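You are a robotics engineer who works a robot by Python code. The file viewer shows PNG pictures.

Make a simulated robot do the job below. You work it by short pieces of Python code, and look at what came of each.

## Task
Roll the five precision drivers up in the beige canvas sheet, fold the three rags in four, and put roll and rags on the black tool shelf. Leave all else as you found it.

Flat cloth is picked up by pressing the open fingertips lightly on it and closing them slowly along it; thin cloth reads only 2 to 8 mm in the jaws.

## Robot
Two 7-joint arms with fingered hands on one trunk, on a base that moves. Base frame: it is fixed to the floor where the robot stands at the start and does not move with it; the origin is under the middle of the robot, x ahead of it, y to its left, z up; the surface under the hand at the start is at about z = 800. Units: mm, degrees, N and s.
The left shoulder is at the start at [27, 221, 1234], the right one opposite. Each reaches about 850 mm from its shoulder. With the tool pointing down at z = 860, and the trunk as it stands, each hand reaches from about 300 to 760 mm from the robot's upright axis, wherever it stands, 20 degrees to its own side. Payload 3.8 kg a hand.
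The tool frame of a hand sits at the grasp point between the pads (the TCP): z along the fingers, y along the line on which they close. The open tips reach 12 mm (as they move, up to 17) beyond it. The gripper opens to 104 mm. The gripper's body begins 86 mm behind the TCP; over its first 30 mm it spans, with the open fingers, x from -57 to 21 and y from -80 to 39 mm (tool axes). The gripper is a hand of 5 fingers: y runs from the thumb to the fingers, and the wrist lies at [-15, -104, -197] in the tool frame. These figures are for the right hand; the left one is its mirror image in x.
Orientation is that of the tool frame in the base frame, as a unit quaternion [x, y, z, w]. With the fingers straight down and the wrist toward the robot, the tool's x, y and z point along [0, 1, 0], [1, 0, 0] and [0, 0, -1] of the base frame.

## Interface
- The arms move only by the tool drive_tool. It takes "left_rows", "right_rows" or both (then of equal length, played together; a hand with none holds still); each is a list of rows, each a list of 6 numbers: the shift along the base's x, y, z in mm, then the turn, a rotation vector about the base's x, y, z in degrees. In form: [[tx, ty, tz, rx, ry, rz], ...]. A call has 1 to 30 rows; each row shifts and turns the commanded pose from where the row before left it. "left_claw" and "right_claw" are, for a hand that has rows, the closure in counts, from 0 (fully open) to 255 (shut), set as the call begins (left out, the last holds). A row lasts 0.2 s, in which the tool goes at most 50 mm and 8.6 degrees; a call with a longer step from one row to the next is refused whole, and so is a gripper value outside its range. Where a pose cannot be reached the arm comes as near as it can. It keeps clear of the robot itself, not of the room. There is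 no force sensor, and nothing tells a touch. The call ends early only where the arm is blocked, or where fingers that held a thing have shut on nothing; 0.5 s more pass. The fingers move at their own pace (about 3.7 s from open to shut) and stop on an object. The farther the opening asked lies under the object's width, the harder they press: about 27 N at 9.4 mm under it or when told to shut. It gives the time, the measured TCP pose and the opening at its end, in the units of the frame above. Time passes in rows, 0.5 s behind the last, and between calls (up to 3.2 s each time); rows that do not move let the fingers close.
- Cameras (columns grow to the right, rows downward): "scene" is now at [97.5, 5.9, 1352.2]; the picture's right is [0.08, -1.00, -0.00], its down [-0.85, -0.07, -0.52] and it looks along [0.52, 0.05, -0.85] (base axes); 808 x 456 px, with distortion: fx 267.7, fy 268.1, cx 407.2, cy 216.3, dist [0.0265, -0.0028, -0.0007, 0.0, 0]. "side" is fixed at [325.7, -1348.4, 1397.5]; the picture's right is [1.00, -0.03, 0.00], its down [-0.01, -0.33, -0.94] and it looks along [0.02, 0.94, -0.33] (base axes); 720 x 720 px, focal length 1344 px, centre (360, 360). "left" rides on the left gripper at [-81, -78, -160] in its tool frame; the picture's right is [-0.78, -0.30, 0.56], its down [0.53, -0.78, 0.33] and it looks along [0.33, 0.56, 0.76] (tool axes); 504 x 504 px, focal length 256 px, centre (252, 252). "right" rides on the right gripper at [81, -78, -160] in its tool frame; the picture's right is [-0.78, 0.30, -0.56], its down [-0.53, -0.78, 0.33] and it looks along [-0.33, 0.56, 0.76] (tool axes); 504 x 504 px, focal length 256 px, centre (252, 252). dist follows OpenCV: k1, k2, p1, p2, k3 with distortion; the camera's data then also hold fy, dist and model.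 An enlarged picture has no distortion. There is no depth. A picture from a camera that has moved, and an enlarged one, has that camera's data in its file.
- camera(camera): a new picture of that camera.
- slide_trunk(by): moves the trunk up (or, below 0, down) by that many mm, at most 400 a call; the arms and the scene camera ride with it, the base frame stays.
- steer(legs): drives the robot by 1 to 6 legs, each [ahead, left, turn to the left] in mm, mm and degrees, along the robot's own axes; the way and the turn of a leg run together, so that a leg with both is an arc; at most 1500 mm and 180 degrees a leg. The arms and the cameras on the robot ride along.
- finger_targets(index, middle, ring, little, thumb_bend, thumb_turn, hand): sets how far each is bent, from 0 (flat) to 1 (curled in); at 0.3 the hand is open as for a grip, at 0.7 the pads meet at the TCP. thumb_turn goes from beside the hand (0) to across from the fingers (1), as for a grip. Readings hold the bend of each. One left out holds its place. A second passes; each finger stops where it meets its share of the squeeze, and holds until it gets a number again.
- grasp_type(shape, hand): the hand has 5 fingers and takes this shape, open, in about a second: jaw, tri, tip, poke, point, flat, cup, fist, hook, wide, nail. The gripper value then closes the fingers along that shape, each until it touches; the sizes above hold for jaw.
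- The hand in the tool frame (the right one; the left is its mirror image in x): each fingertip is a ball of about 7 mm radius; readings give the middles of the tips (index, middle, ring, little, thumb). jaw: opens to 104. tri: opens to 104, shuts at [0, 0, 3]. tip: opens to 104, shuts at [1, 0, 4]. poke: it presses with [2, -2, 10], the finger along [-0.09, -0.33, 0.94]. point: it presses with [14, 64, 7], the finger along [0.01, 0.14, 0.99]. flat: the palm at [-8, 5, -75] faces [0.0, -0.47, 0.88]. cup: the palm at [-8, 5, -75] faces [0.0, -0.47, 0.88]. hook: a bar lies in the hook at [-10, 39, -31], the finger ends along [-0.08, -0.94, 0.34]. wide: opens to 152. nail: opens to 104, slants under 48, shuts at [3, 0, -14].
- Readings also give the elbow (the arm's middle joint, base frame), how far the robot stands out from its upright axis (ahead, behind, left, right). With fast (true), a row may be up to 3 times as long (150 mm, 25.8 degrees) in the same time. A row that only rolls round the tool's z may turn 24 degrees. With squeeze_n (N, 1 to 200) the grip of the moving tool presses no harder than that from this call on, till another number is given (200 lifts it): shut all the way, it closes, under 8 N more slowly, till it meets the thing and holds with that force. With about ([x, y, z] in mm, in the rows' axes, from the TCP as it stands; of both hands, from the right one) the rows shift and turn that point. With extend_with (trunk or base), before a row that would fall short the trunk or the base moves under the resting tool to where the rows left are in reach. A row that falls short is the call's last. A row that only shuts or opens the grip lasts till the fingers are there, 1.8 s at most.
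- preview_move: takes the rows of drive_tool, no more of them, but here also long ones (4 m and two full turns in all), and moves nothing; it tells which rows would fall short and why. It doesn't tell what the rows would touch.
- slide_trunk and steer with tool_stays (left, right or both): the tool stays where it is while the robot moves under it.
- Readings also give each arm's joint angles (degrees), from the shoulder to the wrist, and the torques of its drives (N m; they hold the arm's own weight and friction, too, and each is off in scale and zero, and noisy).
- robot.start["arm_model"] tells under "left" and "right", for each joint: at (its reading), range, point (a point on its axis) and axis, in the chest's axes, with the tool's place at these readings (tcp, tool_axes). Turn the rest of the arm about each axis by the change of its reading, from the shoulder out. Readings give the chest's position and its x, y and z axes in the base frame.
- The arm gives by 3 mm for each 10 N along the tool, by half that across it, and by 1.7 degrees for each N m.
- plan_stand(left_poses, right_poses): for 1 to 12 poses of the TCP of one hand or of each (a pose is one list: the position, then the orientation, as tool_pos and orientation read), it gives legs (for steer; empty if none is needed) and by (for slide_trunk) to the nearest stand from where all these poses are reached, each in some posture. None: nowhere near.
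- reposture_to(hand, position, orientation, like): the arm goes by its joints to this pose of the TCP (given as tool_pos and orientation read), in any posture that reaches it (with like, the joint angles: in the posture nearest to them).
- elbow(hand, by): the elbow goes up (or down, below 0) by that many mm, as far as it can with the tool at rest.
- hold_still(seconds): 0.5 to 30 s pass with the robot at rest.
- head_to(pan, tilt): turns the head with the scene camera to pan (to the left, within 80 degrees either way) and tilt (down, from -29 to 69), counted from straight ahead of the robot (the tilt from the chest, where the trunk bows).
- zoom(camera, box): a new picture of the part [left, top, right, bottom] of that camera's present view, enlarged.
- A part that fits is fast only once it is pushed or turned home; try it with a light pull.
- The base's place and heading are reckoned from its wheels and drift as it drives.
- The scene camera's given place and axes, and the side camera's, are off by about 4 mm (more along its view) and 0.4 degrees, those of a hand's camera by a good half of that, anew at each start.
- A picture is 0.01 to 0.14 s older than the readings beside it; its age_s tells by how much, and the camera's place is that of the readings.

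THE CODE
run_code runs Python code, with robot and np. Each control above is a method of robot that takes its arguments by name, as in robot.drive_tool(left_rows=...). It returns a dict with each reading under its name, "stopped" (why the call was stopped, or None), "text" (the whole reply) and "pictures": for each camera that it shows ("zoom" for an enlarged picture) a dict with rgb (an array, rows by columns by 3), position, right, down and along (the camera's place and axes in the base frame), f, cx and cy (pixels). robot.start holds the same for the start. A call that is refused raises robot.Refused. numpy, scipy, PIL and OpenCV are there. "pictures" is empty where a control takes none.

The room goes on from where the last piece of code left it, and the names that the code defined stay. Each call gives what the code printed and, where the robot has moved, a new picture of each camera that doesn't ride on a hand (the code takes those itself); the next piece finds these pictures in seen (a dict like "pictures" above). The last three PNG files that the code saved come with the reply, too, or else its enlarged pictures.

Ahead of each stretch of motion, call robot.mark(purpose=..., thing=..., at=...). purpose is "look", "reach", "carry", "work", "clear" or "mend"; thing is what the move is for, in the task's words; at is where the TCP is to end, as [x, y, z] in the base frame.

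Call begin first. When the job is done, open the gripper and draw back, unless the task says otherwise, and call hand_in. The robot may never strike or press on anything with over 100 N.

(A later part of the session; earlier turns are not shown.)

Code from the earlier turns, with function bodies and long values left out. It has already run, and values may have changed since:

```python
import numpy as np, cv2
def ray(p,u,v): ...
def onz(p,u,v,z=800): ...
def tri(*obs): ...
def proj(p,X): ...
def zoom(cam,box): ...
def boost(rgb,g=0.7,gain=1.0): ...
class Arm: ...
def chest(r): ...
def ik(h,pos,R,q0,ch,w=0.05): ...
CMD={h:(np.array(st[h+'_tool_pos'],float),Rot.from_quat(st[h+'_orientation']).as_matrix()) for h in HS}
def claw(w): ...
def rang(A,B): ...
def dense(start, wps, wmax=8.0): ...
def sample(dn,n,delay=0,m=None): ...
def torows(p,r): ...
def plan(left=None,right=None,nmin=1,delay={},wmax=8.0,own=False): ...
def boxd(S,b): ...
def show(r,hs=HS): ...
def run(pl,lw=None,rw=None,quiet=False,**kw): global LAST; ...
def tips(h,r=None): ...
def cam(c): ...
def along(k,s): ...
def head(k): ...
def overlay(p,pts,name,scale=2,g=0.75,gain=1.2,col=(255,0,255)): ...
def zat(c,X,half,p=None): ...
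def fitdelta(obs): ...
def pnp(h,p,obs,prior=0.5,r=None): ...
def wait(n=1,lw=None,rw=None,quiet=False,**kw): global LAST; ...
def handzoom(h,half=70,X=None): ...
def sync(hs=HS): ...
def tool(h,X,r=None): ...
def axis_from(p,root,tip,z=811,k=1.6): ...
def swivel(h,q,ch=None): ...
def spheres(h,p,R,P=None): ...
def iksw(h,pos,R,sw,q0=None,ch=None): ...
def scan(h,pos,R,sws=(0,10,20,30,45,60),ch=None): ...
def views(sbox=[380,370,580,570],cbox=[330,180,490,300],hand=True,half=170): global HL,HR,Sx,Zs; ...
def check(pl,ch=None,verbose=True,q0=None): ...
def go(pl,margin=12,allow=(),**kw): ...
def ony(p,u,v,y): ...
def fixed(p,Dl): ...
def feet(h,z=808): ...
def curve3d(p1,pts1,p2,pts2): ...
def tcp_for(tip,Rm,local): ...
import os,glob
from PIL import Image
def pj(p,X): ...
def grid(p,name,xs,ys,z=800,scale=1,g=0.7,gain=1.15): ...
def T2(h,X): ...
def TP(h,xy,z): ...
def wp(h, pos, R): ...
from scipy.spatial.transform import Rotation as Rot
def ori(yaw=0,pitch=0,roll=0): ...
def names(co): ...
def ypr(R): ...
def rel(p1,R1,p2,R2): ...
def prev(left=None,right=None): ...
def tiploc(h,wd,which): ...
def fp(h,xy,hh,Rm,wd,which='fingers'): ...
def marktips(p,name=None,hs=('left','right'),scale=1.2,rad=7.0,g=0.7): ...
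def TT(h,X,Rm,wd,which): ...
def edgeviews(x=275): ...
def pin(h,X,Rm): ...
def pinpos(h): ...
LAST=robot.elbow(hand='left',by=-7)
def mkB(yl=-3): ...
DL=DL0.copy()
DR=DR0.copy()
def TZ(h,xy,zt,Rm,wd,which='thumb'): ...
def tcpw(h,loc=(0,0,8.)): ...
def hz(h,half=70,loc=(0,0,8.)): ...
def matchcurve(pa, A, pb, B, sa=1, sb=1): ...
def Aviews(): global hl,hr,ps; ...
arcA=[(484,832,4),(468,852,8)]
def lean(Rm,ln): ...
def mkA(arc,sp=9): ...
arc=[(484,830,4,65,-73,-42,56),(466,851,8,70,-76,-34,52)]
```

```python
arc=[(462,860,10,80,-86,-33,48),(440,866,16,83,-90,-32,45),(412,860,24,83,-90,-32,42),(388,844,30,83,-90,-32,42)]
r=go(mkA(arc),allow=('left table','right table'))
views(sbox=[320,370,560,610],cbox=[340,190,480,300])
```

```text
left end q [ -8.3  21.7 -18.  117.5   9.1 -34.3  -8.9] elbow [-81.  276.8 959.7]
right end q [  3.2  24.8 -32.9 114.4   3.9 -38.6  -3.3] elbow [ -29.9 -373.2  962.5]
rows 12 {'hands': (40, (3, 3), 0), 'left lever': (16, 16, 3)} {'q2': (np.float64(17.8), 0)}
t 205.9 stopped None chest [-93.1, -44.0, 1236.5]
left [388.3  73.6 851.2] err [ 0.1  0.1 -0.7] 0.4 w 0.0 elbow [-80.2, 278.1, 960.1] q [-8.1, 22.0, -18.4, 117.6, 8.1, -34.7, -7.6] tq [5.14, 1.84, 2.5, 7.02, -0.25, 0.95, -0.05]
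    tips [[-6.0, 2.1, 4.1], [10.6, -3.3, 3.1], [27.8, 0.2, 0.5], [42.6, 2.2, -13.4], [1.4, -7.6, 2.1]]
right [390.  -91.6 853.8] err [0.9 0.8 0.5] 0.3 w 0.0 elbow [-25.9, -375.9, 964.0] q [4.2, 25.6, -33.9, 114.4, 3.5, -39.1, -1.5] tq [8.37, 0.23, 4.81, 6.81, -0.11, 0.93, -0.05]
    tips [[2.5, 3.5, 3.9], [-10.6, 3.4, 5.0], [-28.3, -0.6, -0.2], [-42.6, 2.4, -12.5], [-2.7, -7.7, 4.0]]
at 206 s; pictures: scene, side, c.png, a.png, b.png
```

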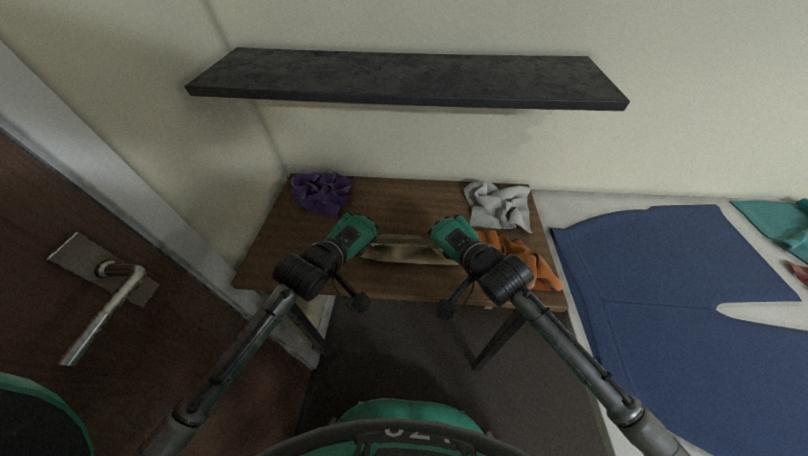

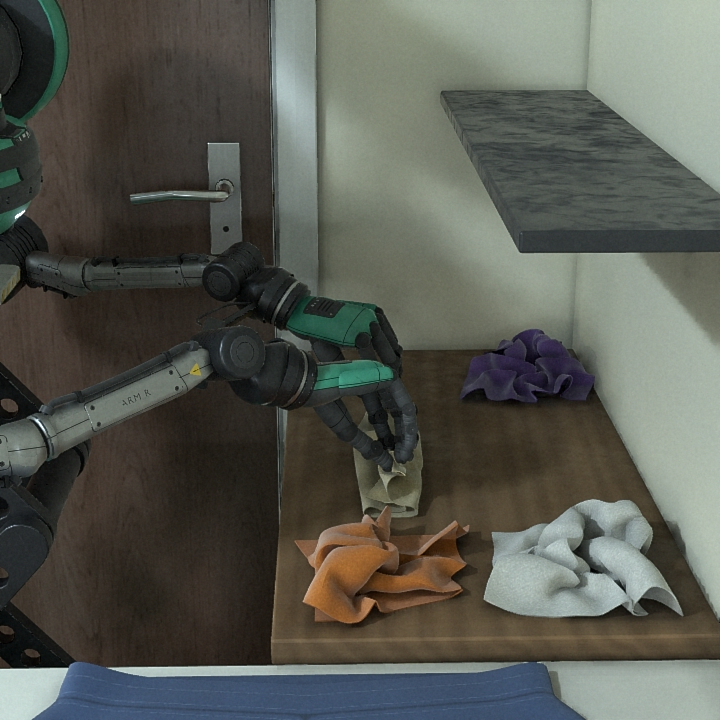

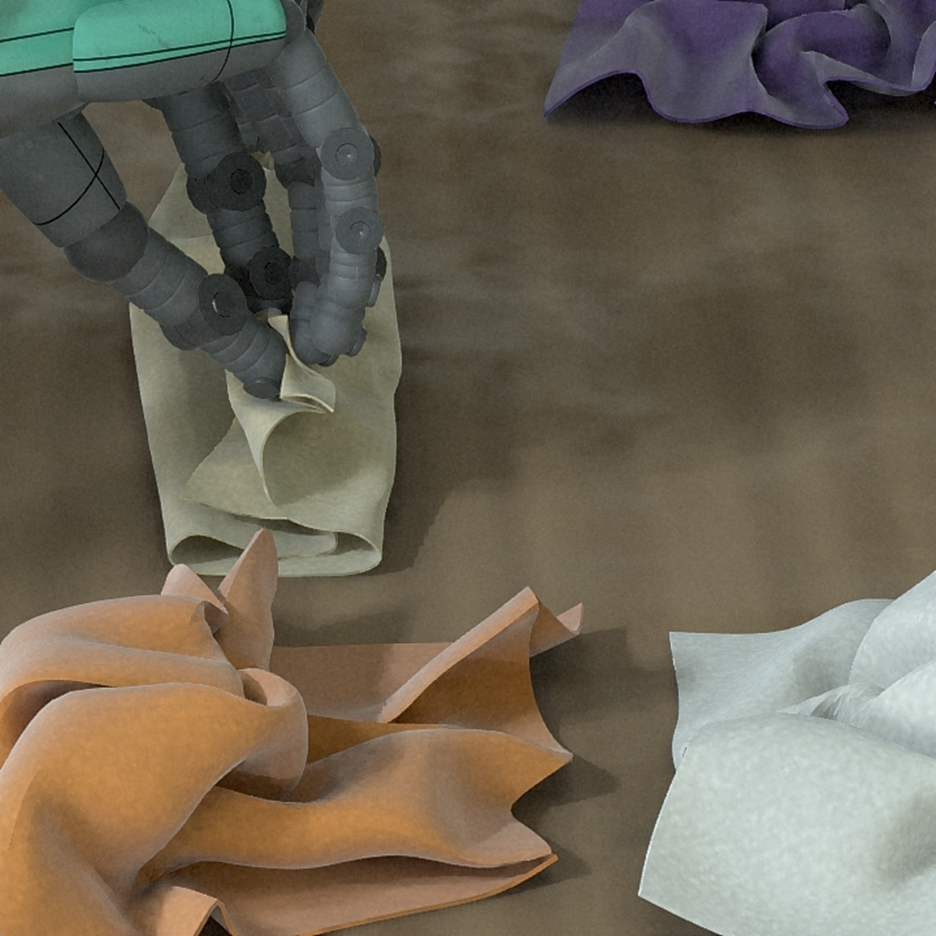

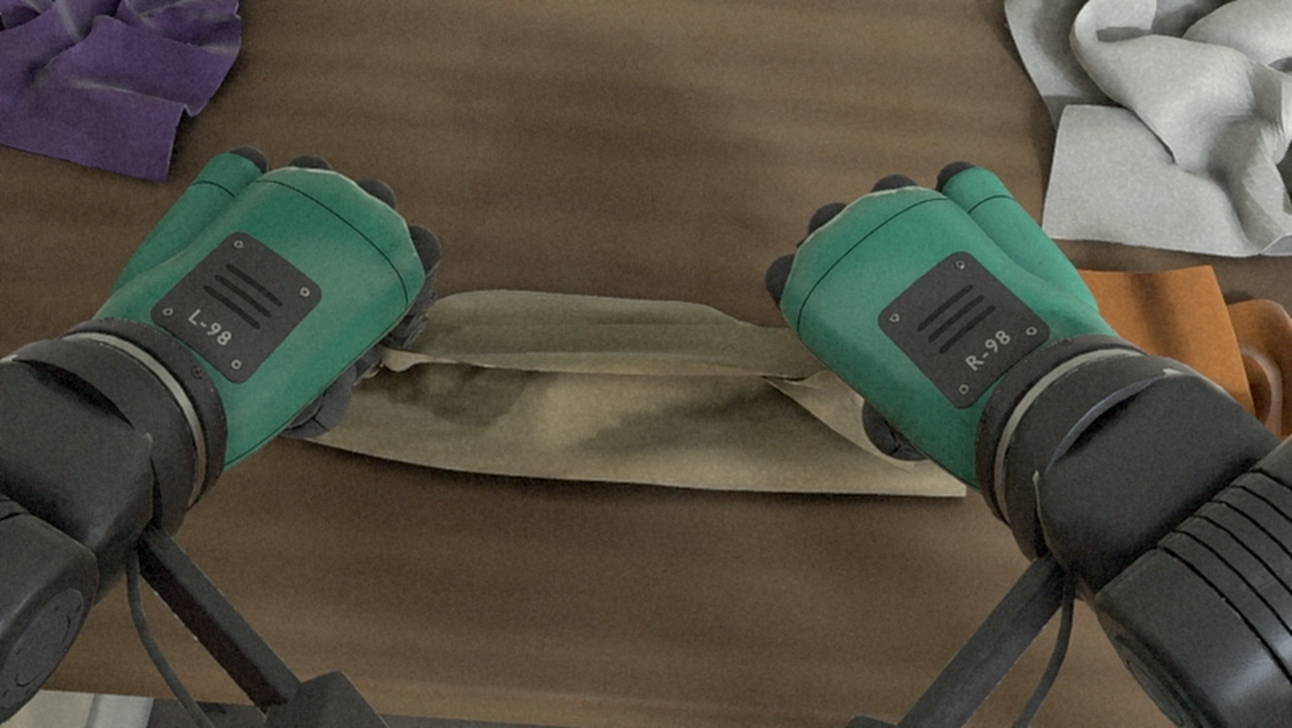

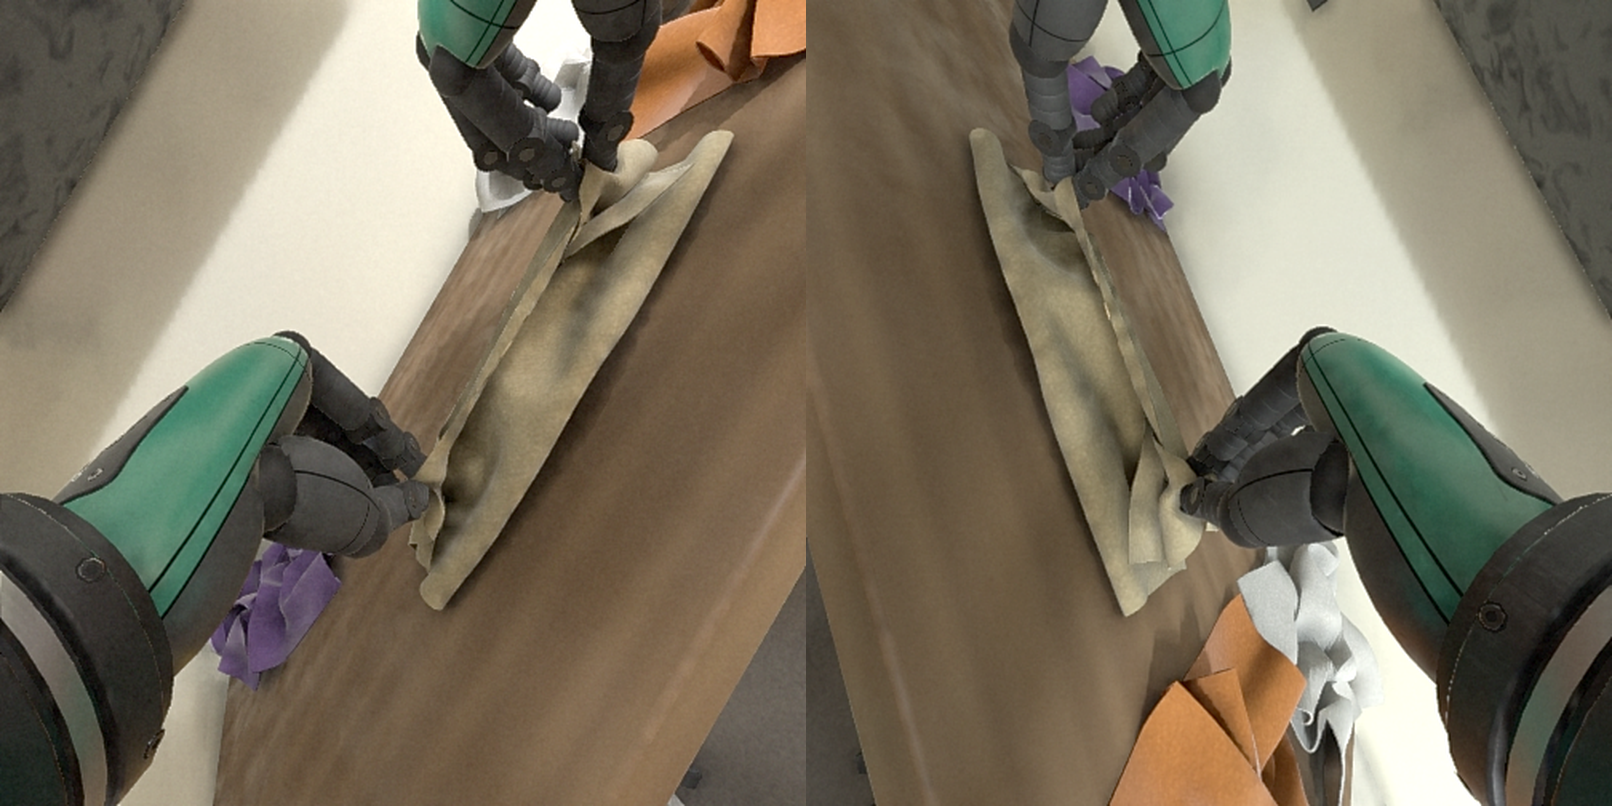

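```python
arc=[(368,838,34,84,-91,-30,40),(352,826,37,85,-92,-28,38)]
robot.mark(purpose='work',thing='beige canvas sheet',at=[345.,-92.,825.])
r=go(mkA(arc,7),allow=('left table','right table'))
views(sbox=[300,380,520,600],cbox=[340,200,480,310])
```

```text
left end q [-21.1  15.9 -14.9 118.5  -1.2 -18.7  -7.9] elbow [-144.5  249.9  965.1]
right end q [-11.5  20.  -28.9 116.3 -13.7 -25.6   1.5] elbow [-100.5 -351.4  957.7]
rows 7 {} {'q2': (np.float64(15.9), 7)}
t 207.9 stopped None chest [-93.1, -44.0, 1236.5]
left [351.6  75.3 833.2] err [-0.2 -0.2 -0.5] 0.2 w 0.0 elbow [-143.9, 251.3, 964.9] q [-21.1, 16.2, -15.1, 118.5, -1.5, -18.7, -7.4] tq [2.52, 1.89, 2.15, 7.78, -0.07, 1.0, -0.05]
    tips [[-6.0, 2.1, 4.1], [10.6, -3.3, 3.1], [27.8, 0.2, 0.5], [42.6, 2.2, -13.4], [1.2, -7.3, 1.9]]
right [353.2 -93.7 835.5] err [0.5 0.7 0.3] 0.4 w 0.0 elbow [-97.8, -352.0, 958.1] q [-11.0, 20.2, -29.3, 116.3, -13.9, -26.3, 2.2] tq [5.6, 0.0, 3.74, 7.57, -0.16, 0.83, 0.03]
    tips [[2.5, 3.5, 3.9], [-10.6, 3.4, 5.0], [-28.3, -0.6, -0.2], [-42.6, 2.4, -12.5], [-2.7, -7.7, 4.0]]
at 208 s; pictures: scene, side, c.png, a.png, b.png
```

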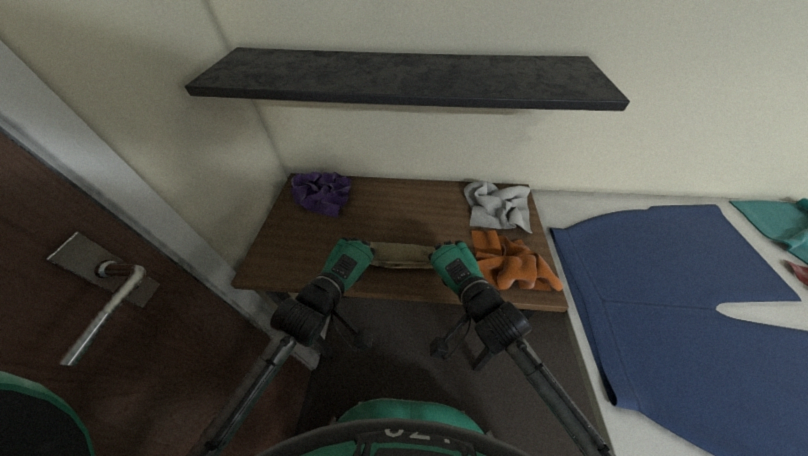

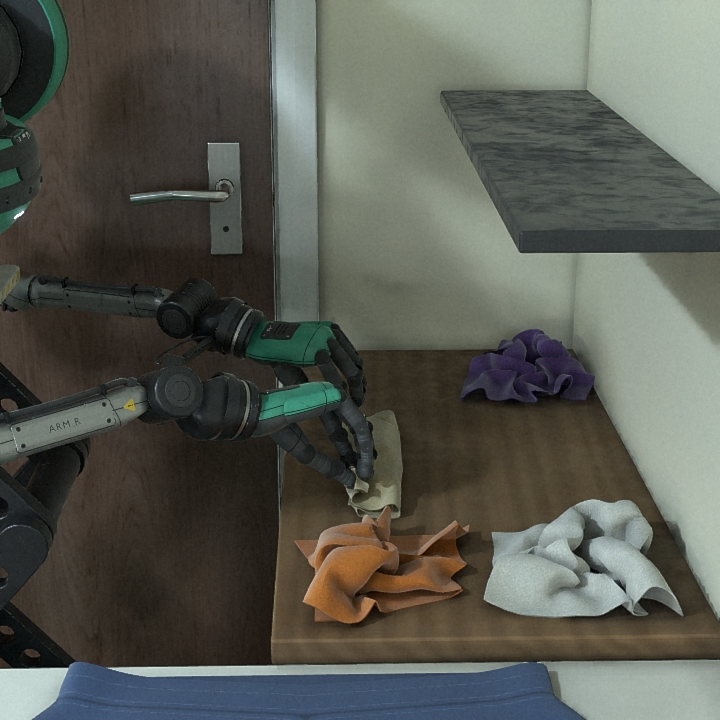

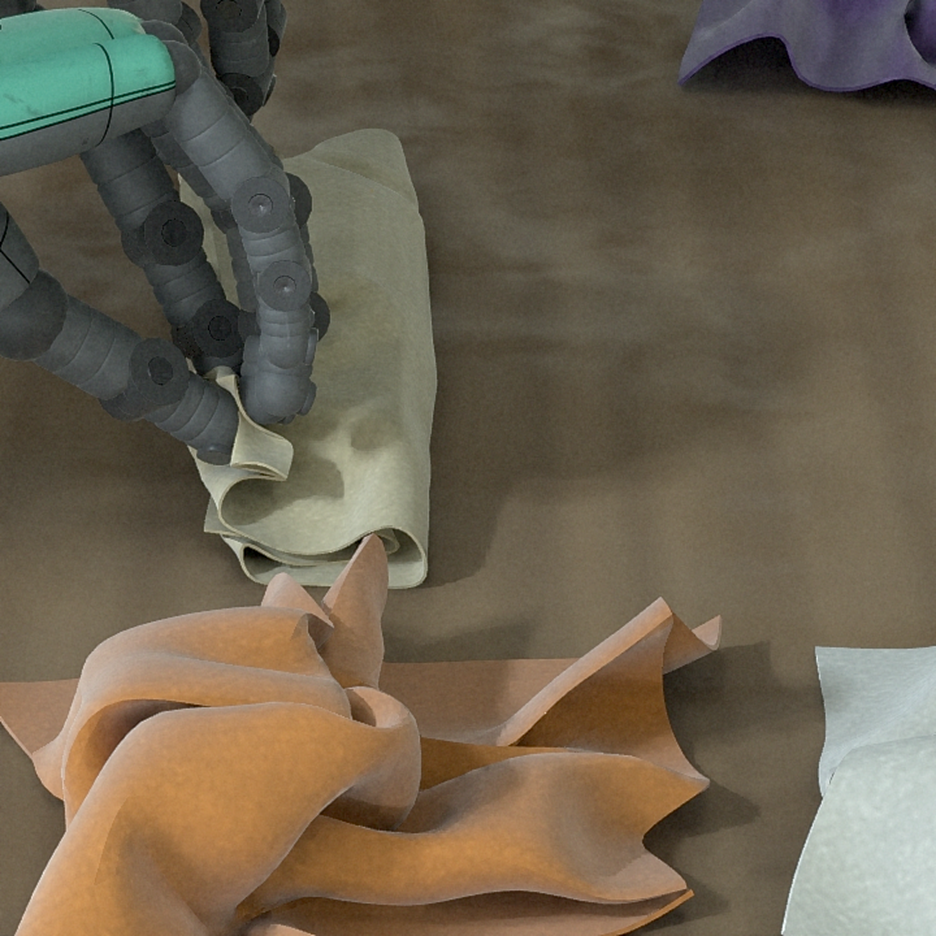

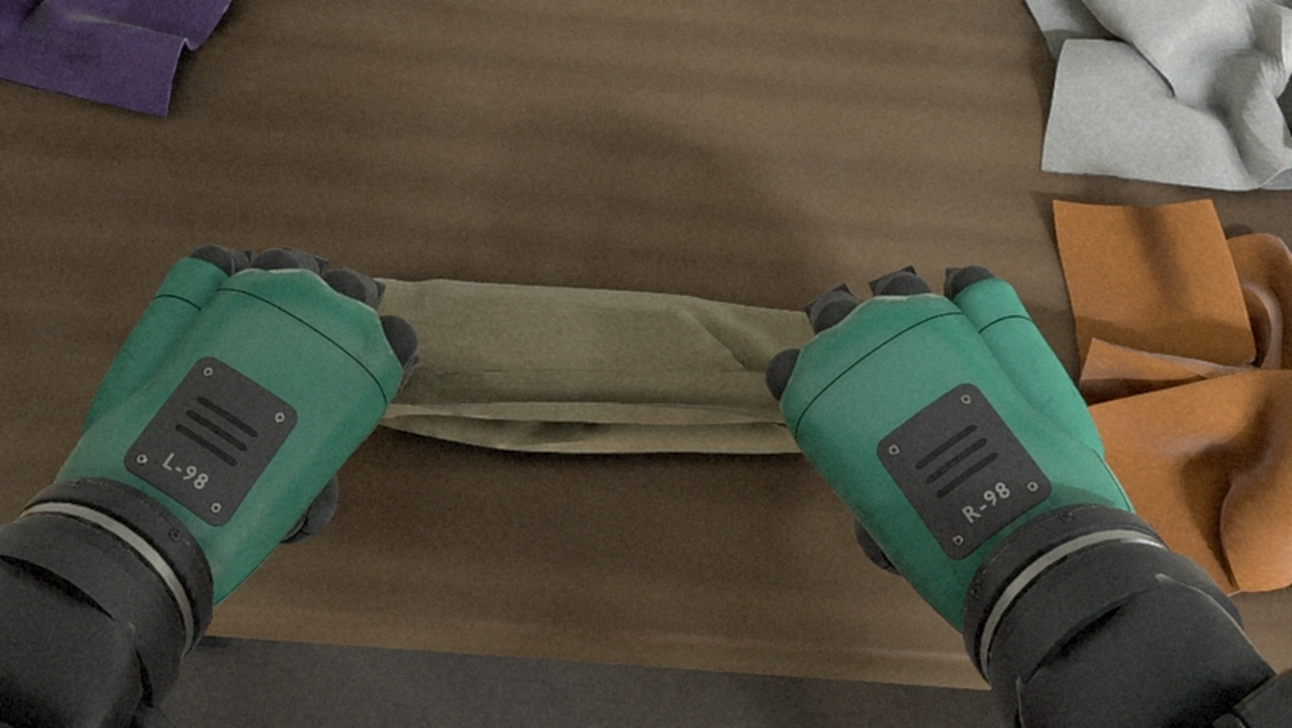

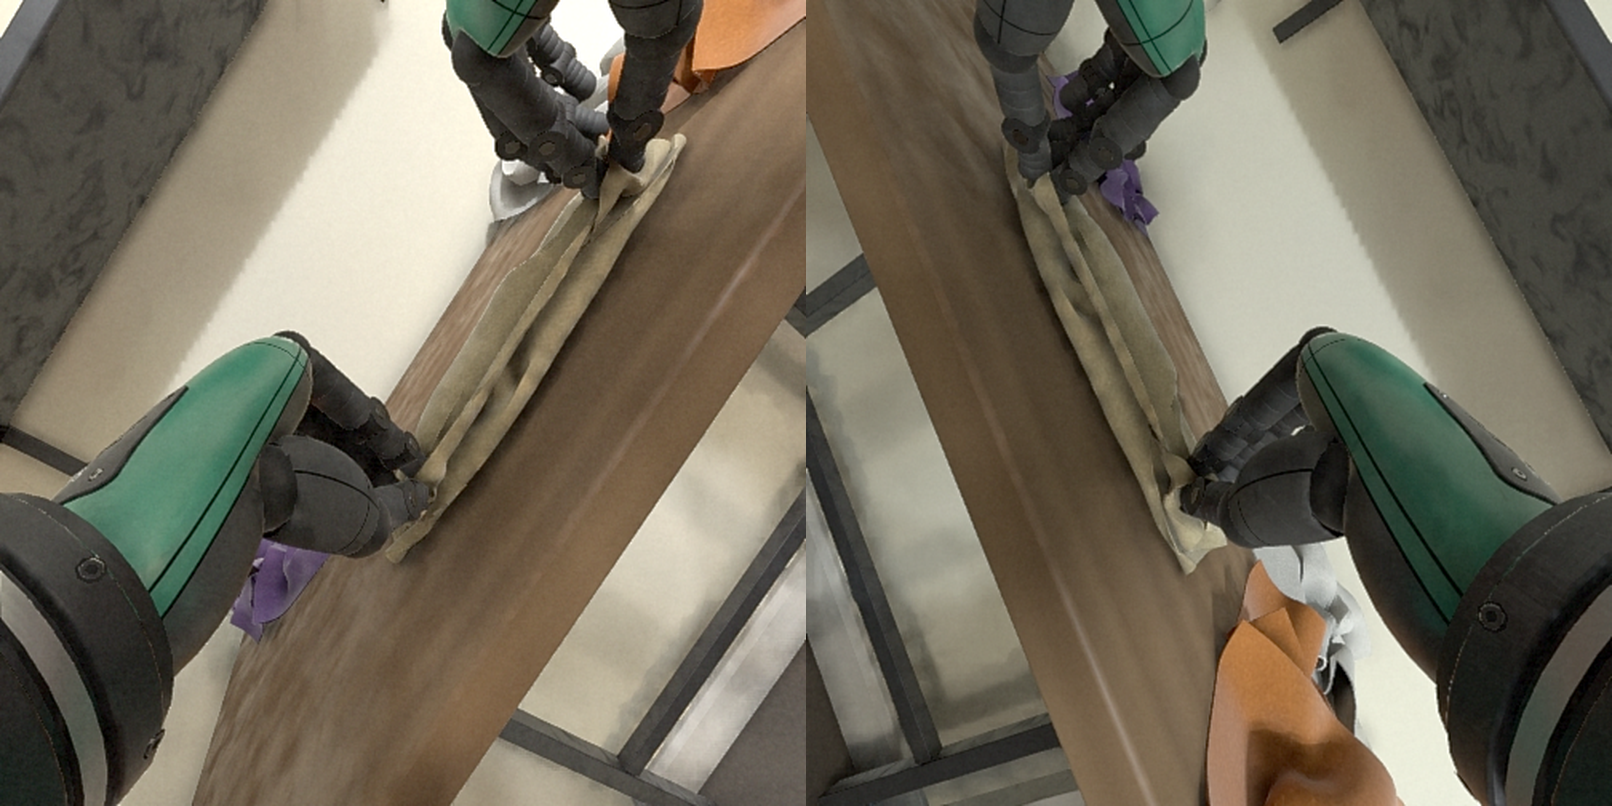

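```python
arc=[(340,820,38,86,-93,-28,38),(334,813,38,87,-94,-28,38)]
r=go(mkA(arc,5),allow=('left table','right table'))
views(sbox=[300,400,470,570],cbox=[350,215,470,300])
```

```text
left end q [-25.1  15.4 -14.3 118.   -3.1 -13.8  -7.9] elbow [-163.1  247.5  971.5]
right end q [-16.2  19.  -27.8 116.1 -18.  -21.1   2.4] elbow [-123.2 -347.   961.2]
rows 6 {} {'q2': (np.float64(15.4), 6)}
t 209.5 stopped None chest [-93.3, -43.9, 1236.5]
left [333.7  76.7 820.9] err [-0.  -0.8  0.2] 0.3 w 0.0 elbow [-163.1, 247.9, 971.0] q [-25.0, 15.4, -14.5, 118.1, -2.9, -14.1, -7.8] tq [1.17, 1.94, 2.46, 7.07, -0.19, 0.84, -0.15]
    tips [[-6.6, 3.7, 3.7], [10.6, -3.3, 3.1], [27.8, 0.2, 0.5], [42.6, 2.2, -13.4], [1.2, -7.3, 1.9]]
right [335.2 -95.2 822.4] err [0.6 1.2 0.3] 0.3 w 0.0 elbow [-121.9, -347.1, 960.9] q [-15.8, 19.0, -28.0, 116.2, -17.7, -21.8, 2.5] tq [4.28, 0.03, 3.96, 6.97, -0.41, 0.76, -0.03]
    tips [[2.5, 3.5, 3.9], [-10.6, 3.4, 5.0], [-28.3, -0.6, -0.2], [-42.6, 2.4, -12.5], [-2.7, -7.7, 4.0]]
at 210 s; pictures: scene, side, c.png, a.png, b.png
```

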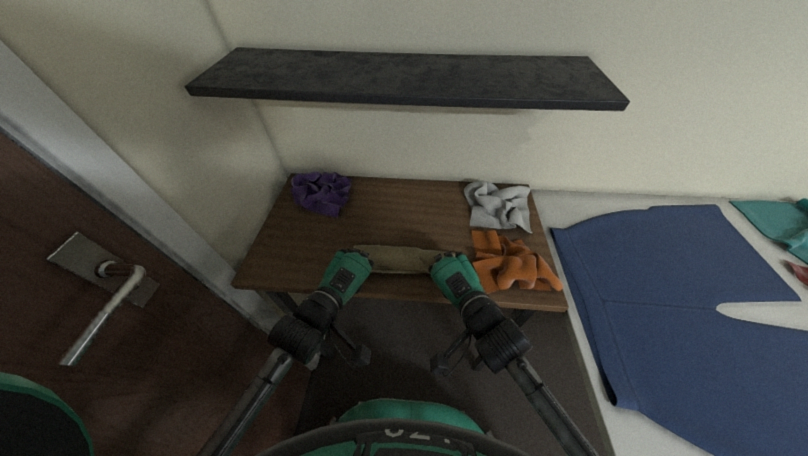

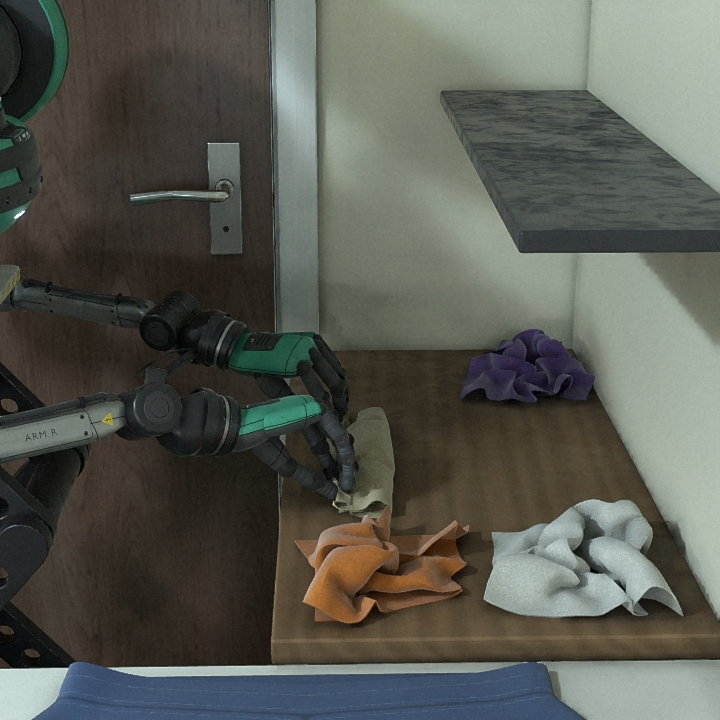

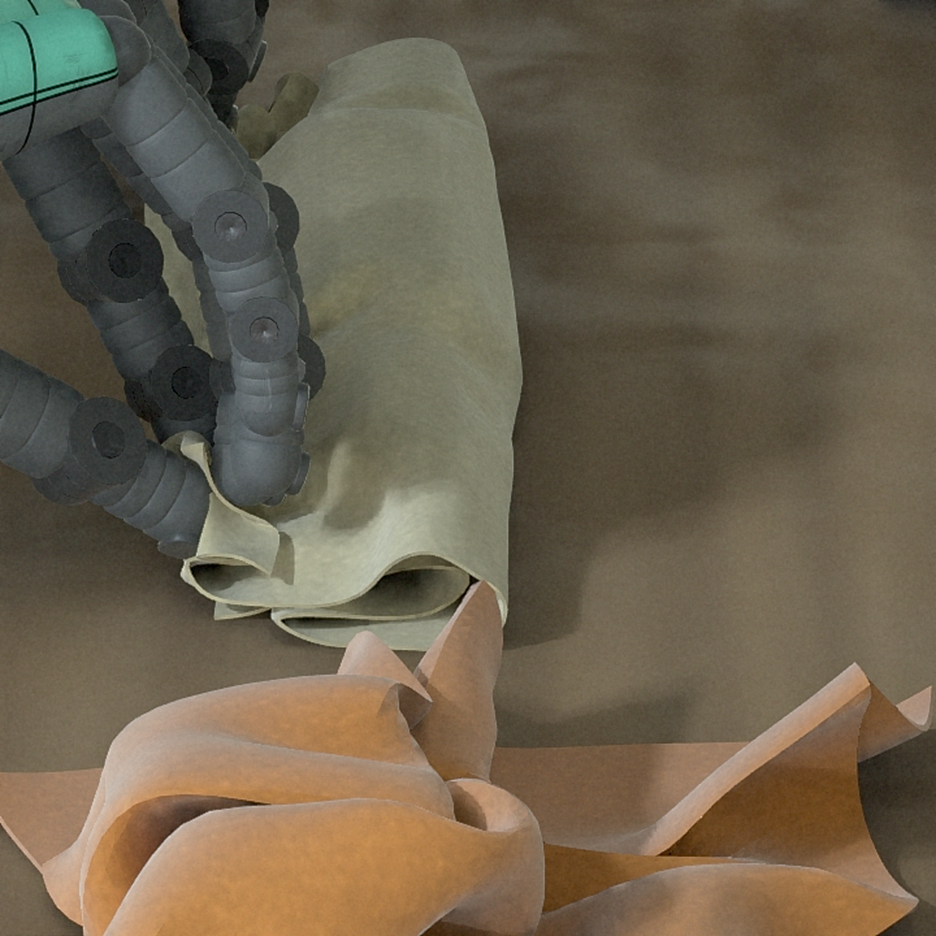

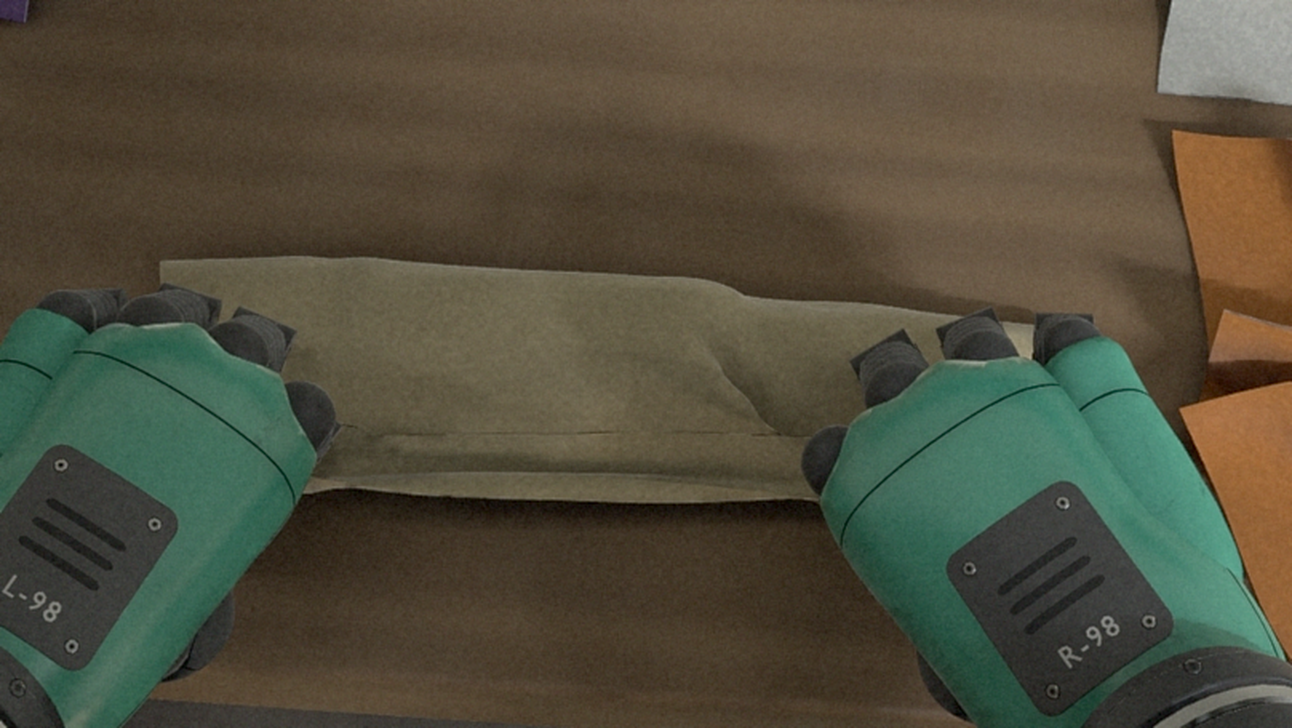

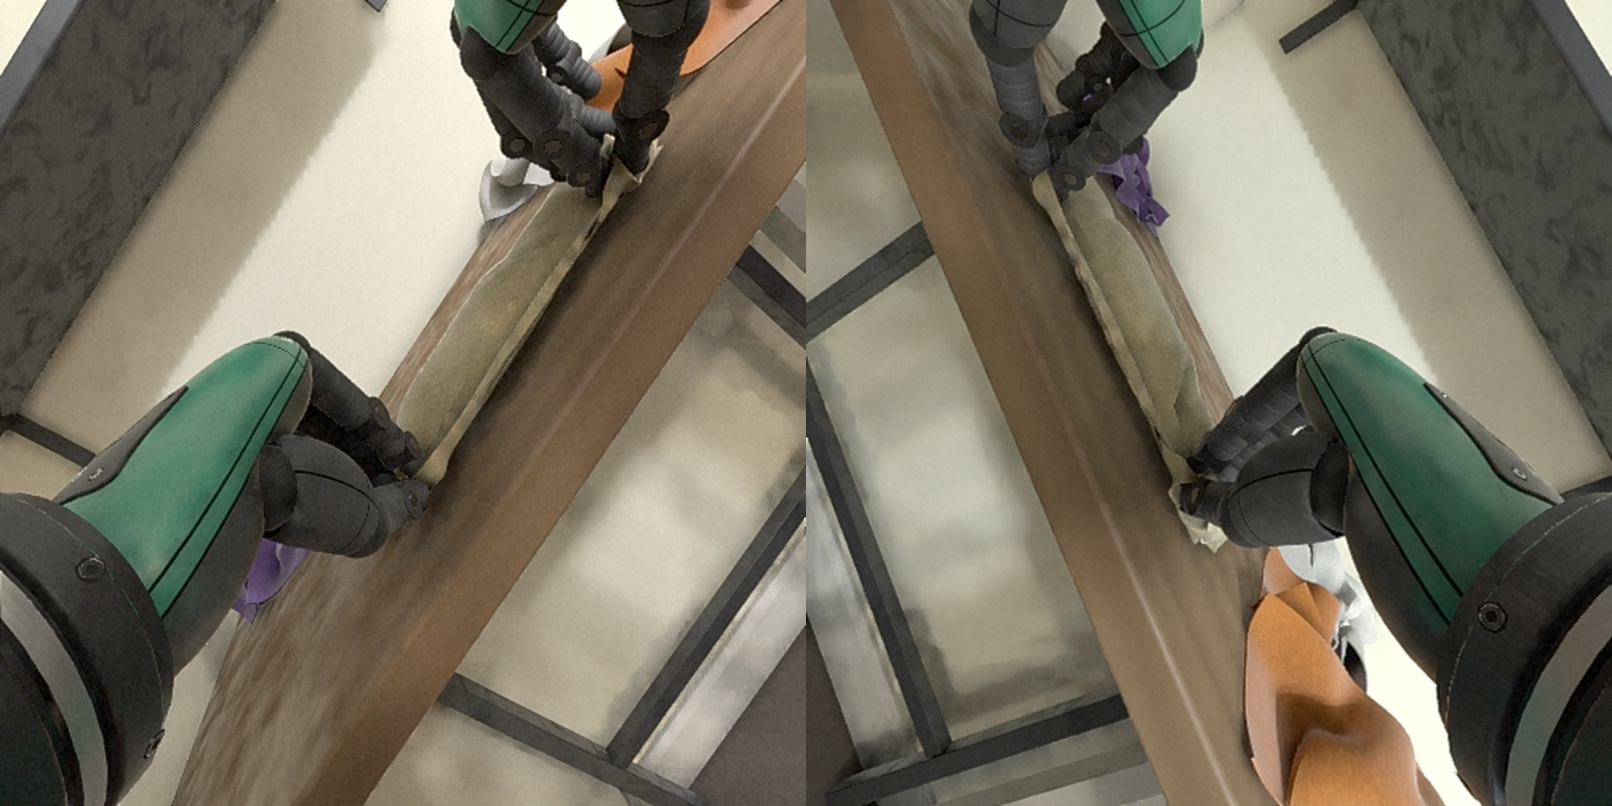

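```python
pL,RLc=CMD['left']; pR,RRc=CMD['right']
l1=pL+RLc[:,1]*10+[0,0,2]; r1=pR+RRc[:,1]*10+[0,0,2]
l2=np.array([325,125,880.]); r2=np.array([310,-105,872.])
robot.mark(purpose='clear',thing='beige canvas sheet',at=[float(x) for x in r2])
pl=plan(left=[(l1,None,2.5),(l1+[-8,6,20],None,8),(l2+[0,-20,0],ori(-12,22),14)],right=[(r1,None,2.5),(r1+[-8,-6,20],None,8),(r2,ori(20,26),14)])
r=go(pl,lw=22,rw=22,allow=('left table','right table'))
views(sbox=[300,400,470,570],cbox=[340,210,480,300])
```

```text
left end q [-23.   10.2  -7.5 133.4   4.7 -46.7   1.3] elbow [-155.   225.   963.2]
right end q [-20.6  15.1 -22.7 130.2  -6.8 -39.9  11.5] elbow [-145.  -330.1  963.1]
rows 12 {'hands': (59, (14, 14), 5)} {'q2': (np.float64(10.2), 12)}
t 212.5 stopped None chest [-93.3, -44.1, 1236.1]
left [325.1 105.4 879.9] err [ 0.1  0.4 -0.1] 0.3 w 20.8 elbow [-152.0, 238.9, 965.1] q [-22.7, 13.1, -8.5, 133.5, 3.5, -46.3, 5.0] tq [3.03, 0.82, 0.43, 7.38, -0.11, 1.1, -0.1]
    tips [[-6.2, 18.0, 3.6], [11.2, 17.5, 4.1], [27.0, 19.1, -0.6], [42.4, 21.2, -12.0], [0.3, -18.2, 2.4]]
right [ 309.9 -104.8  871.8] err [-0.1  0.2 -0.2] 0.3 w 22.5 elbow [-145.0, -327.8, 963.1] q [-20.7, 14.7, -22.7, 130.3, -7.0, -40.2, 11.4] tq [3.82, -1.12, 1.43, 7.53, -0.04, 1.28, 0.03]
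    tips [[6.1, 18.2, 4.4], [-11.4, 18.5, 3.0], [-26.7, 18.3, -0.3], [-43.3, 19.7, -12.3], [0.8, -19.1, 2.6]]
at 213 s; pictures: scene, side, c.png, a.png, b.png
```

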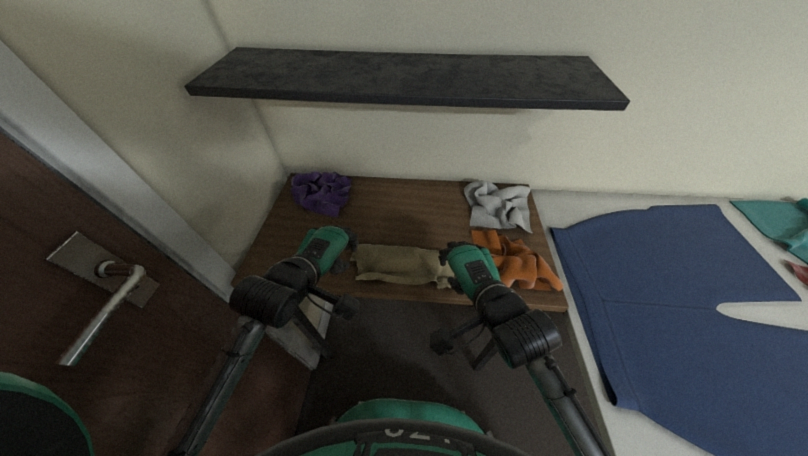

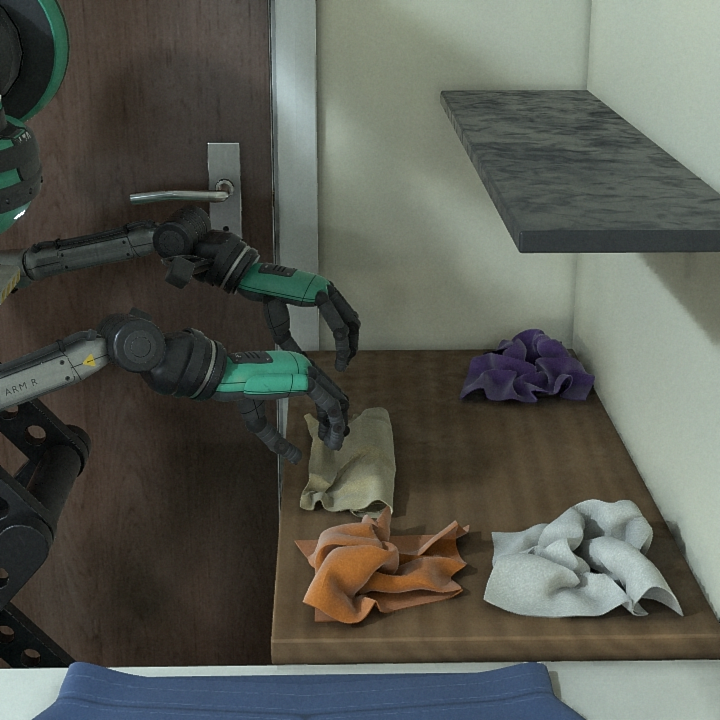

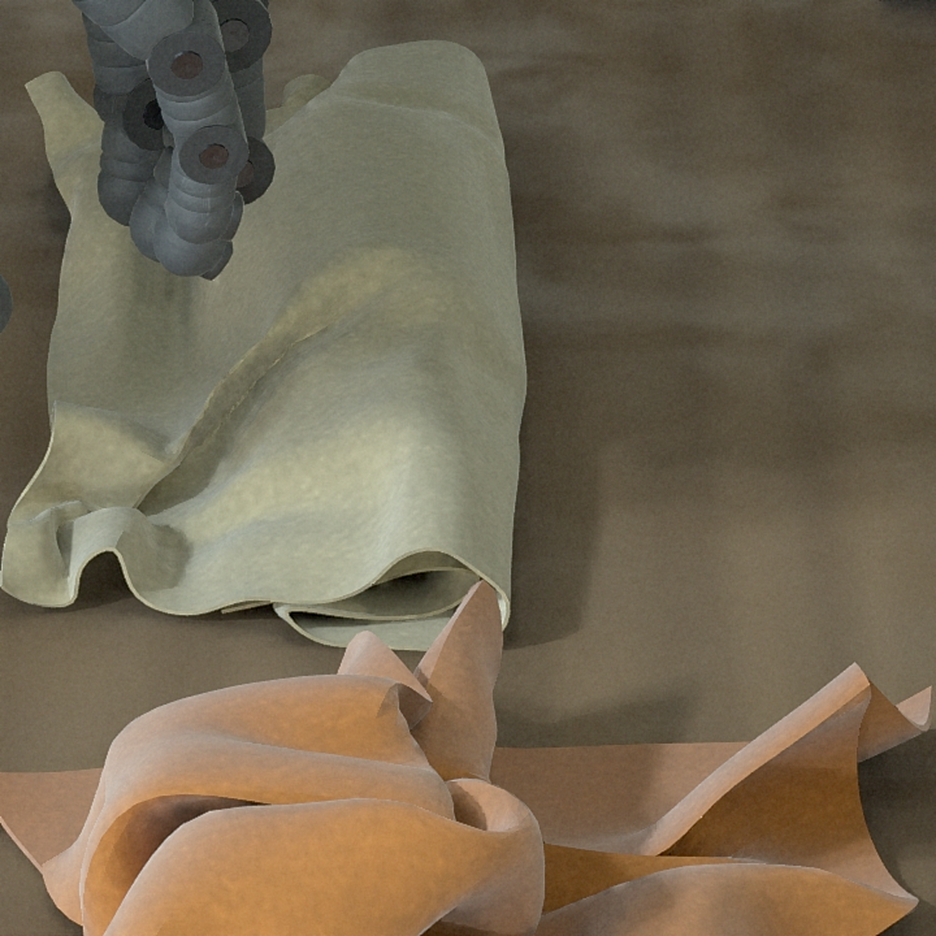

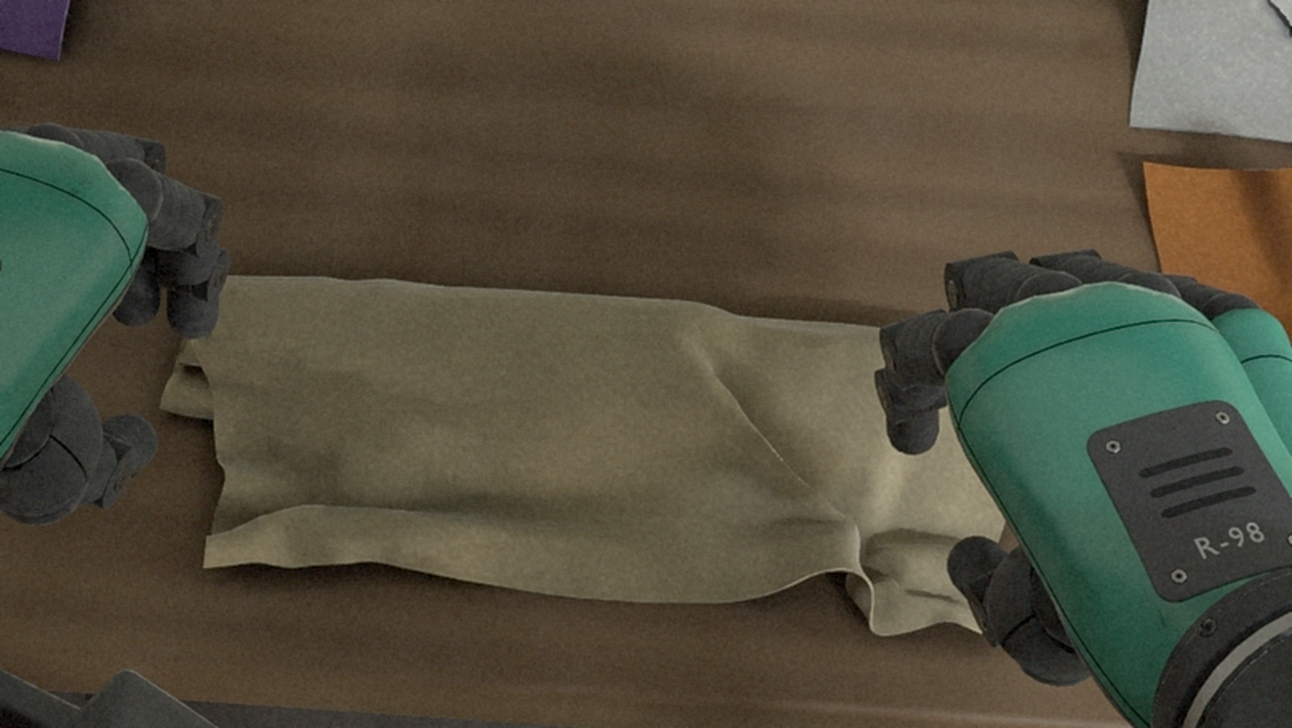

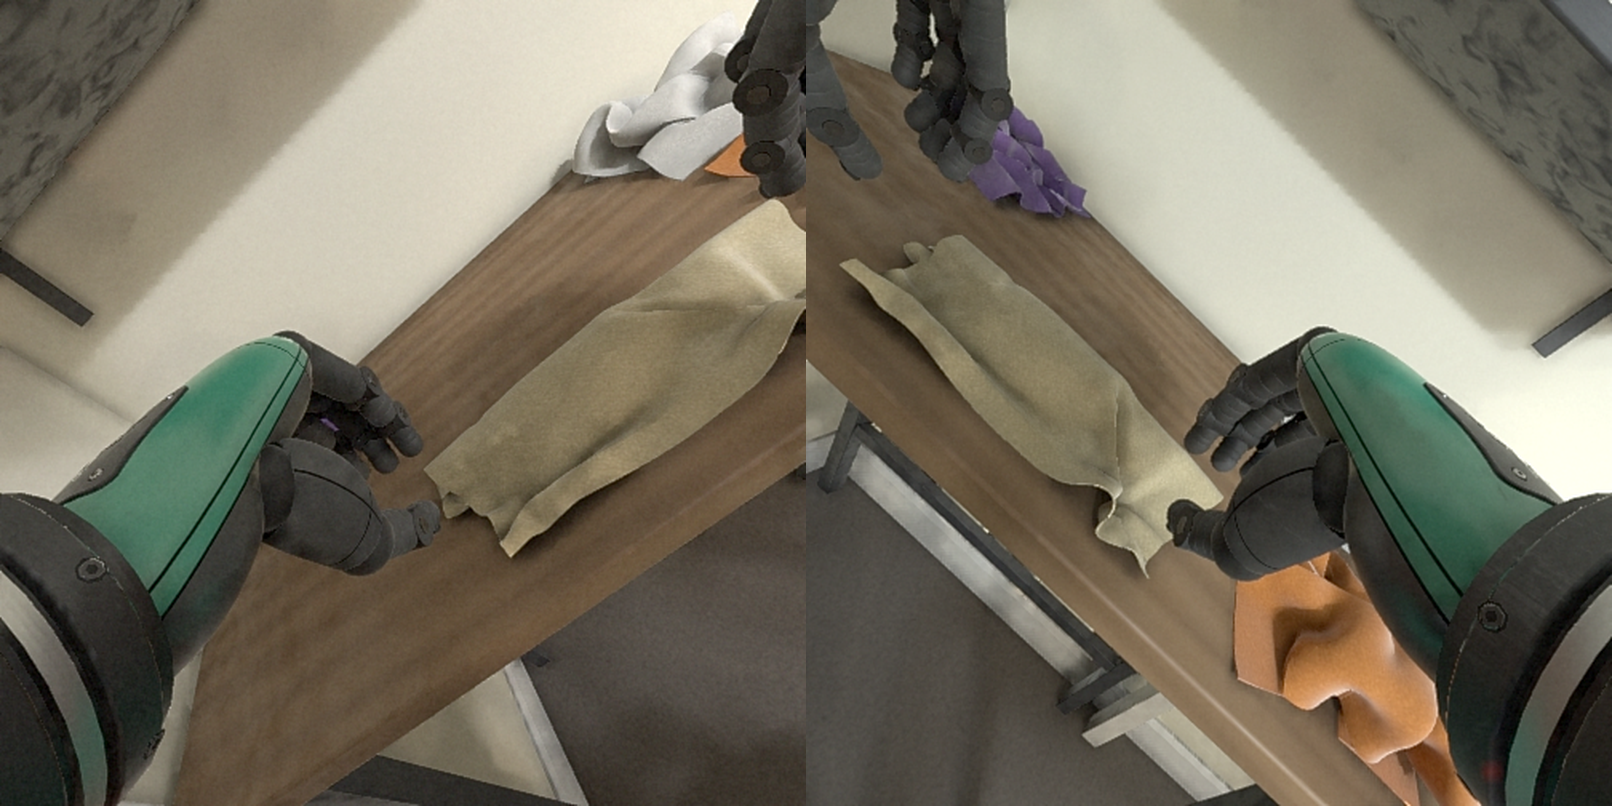

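```python
ps=zoom('scene',[350,230,470,298])
grid(ps,'a.png',range(300,421,20),range(-120,141,40),z=808,scale=1.7)
pd=zat('side',[360,0,810],55)
grid(pd,'c.png',range(300,421,20),[-40,0,40],z=800,scale=1.3)
hl=fixed(zat('left',np.array([360,10,810])-DL,90),DL); hr=fixed(zat('right',np.array([360,10,810])-DR,80),DR)
ims=[]
for p_ in (hl,hr):
    grid(p_,'t.png',range(300,421,20),[-40,0,40],z=800,scale=1.7); ims.append(np.array(Image.open('t.png')))
Image.fromarray(np.hstack(ims)).save('b.png'); os.remove('t.png')
```

```text
at 213 s; pictures: a.png, c.png, b.png
```

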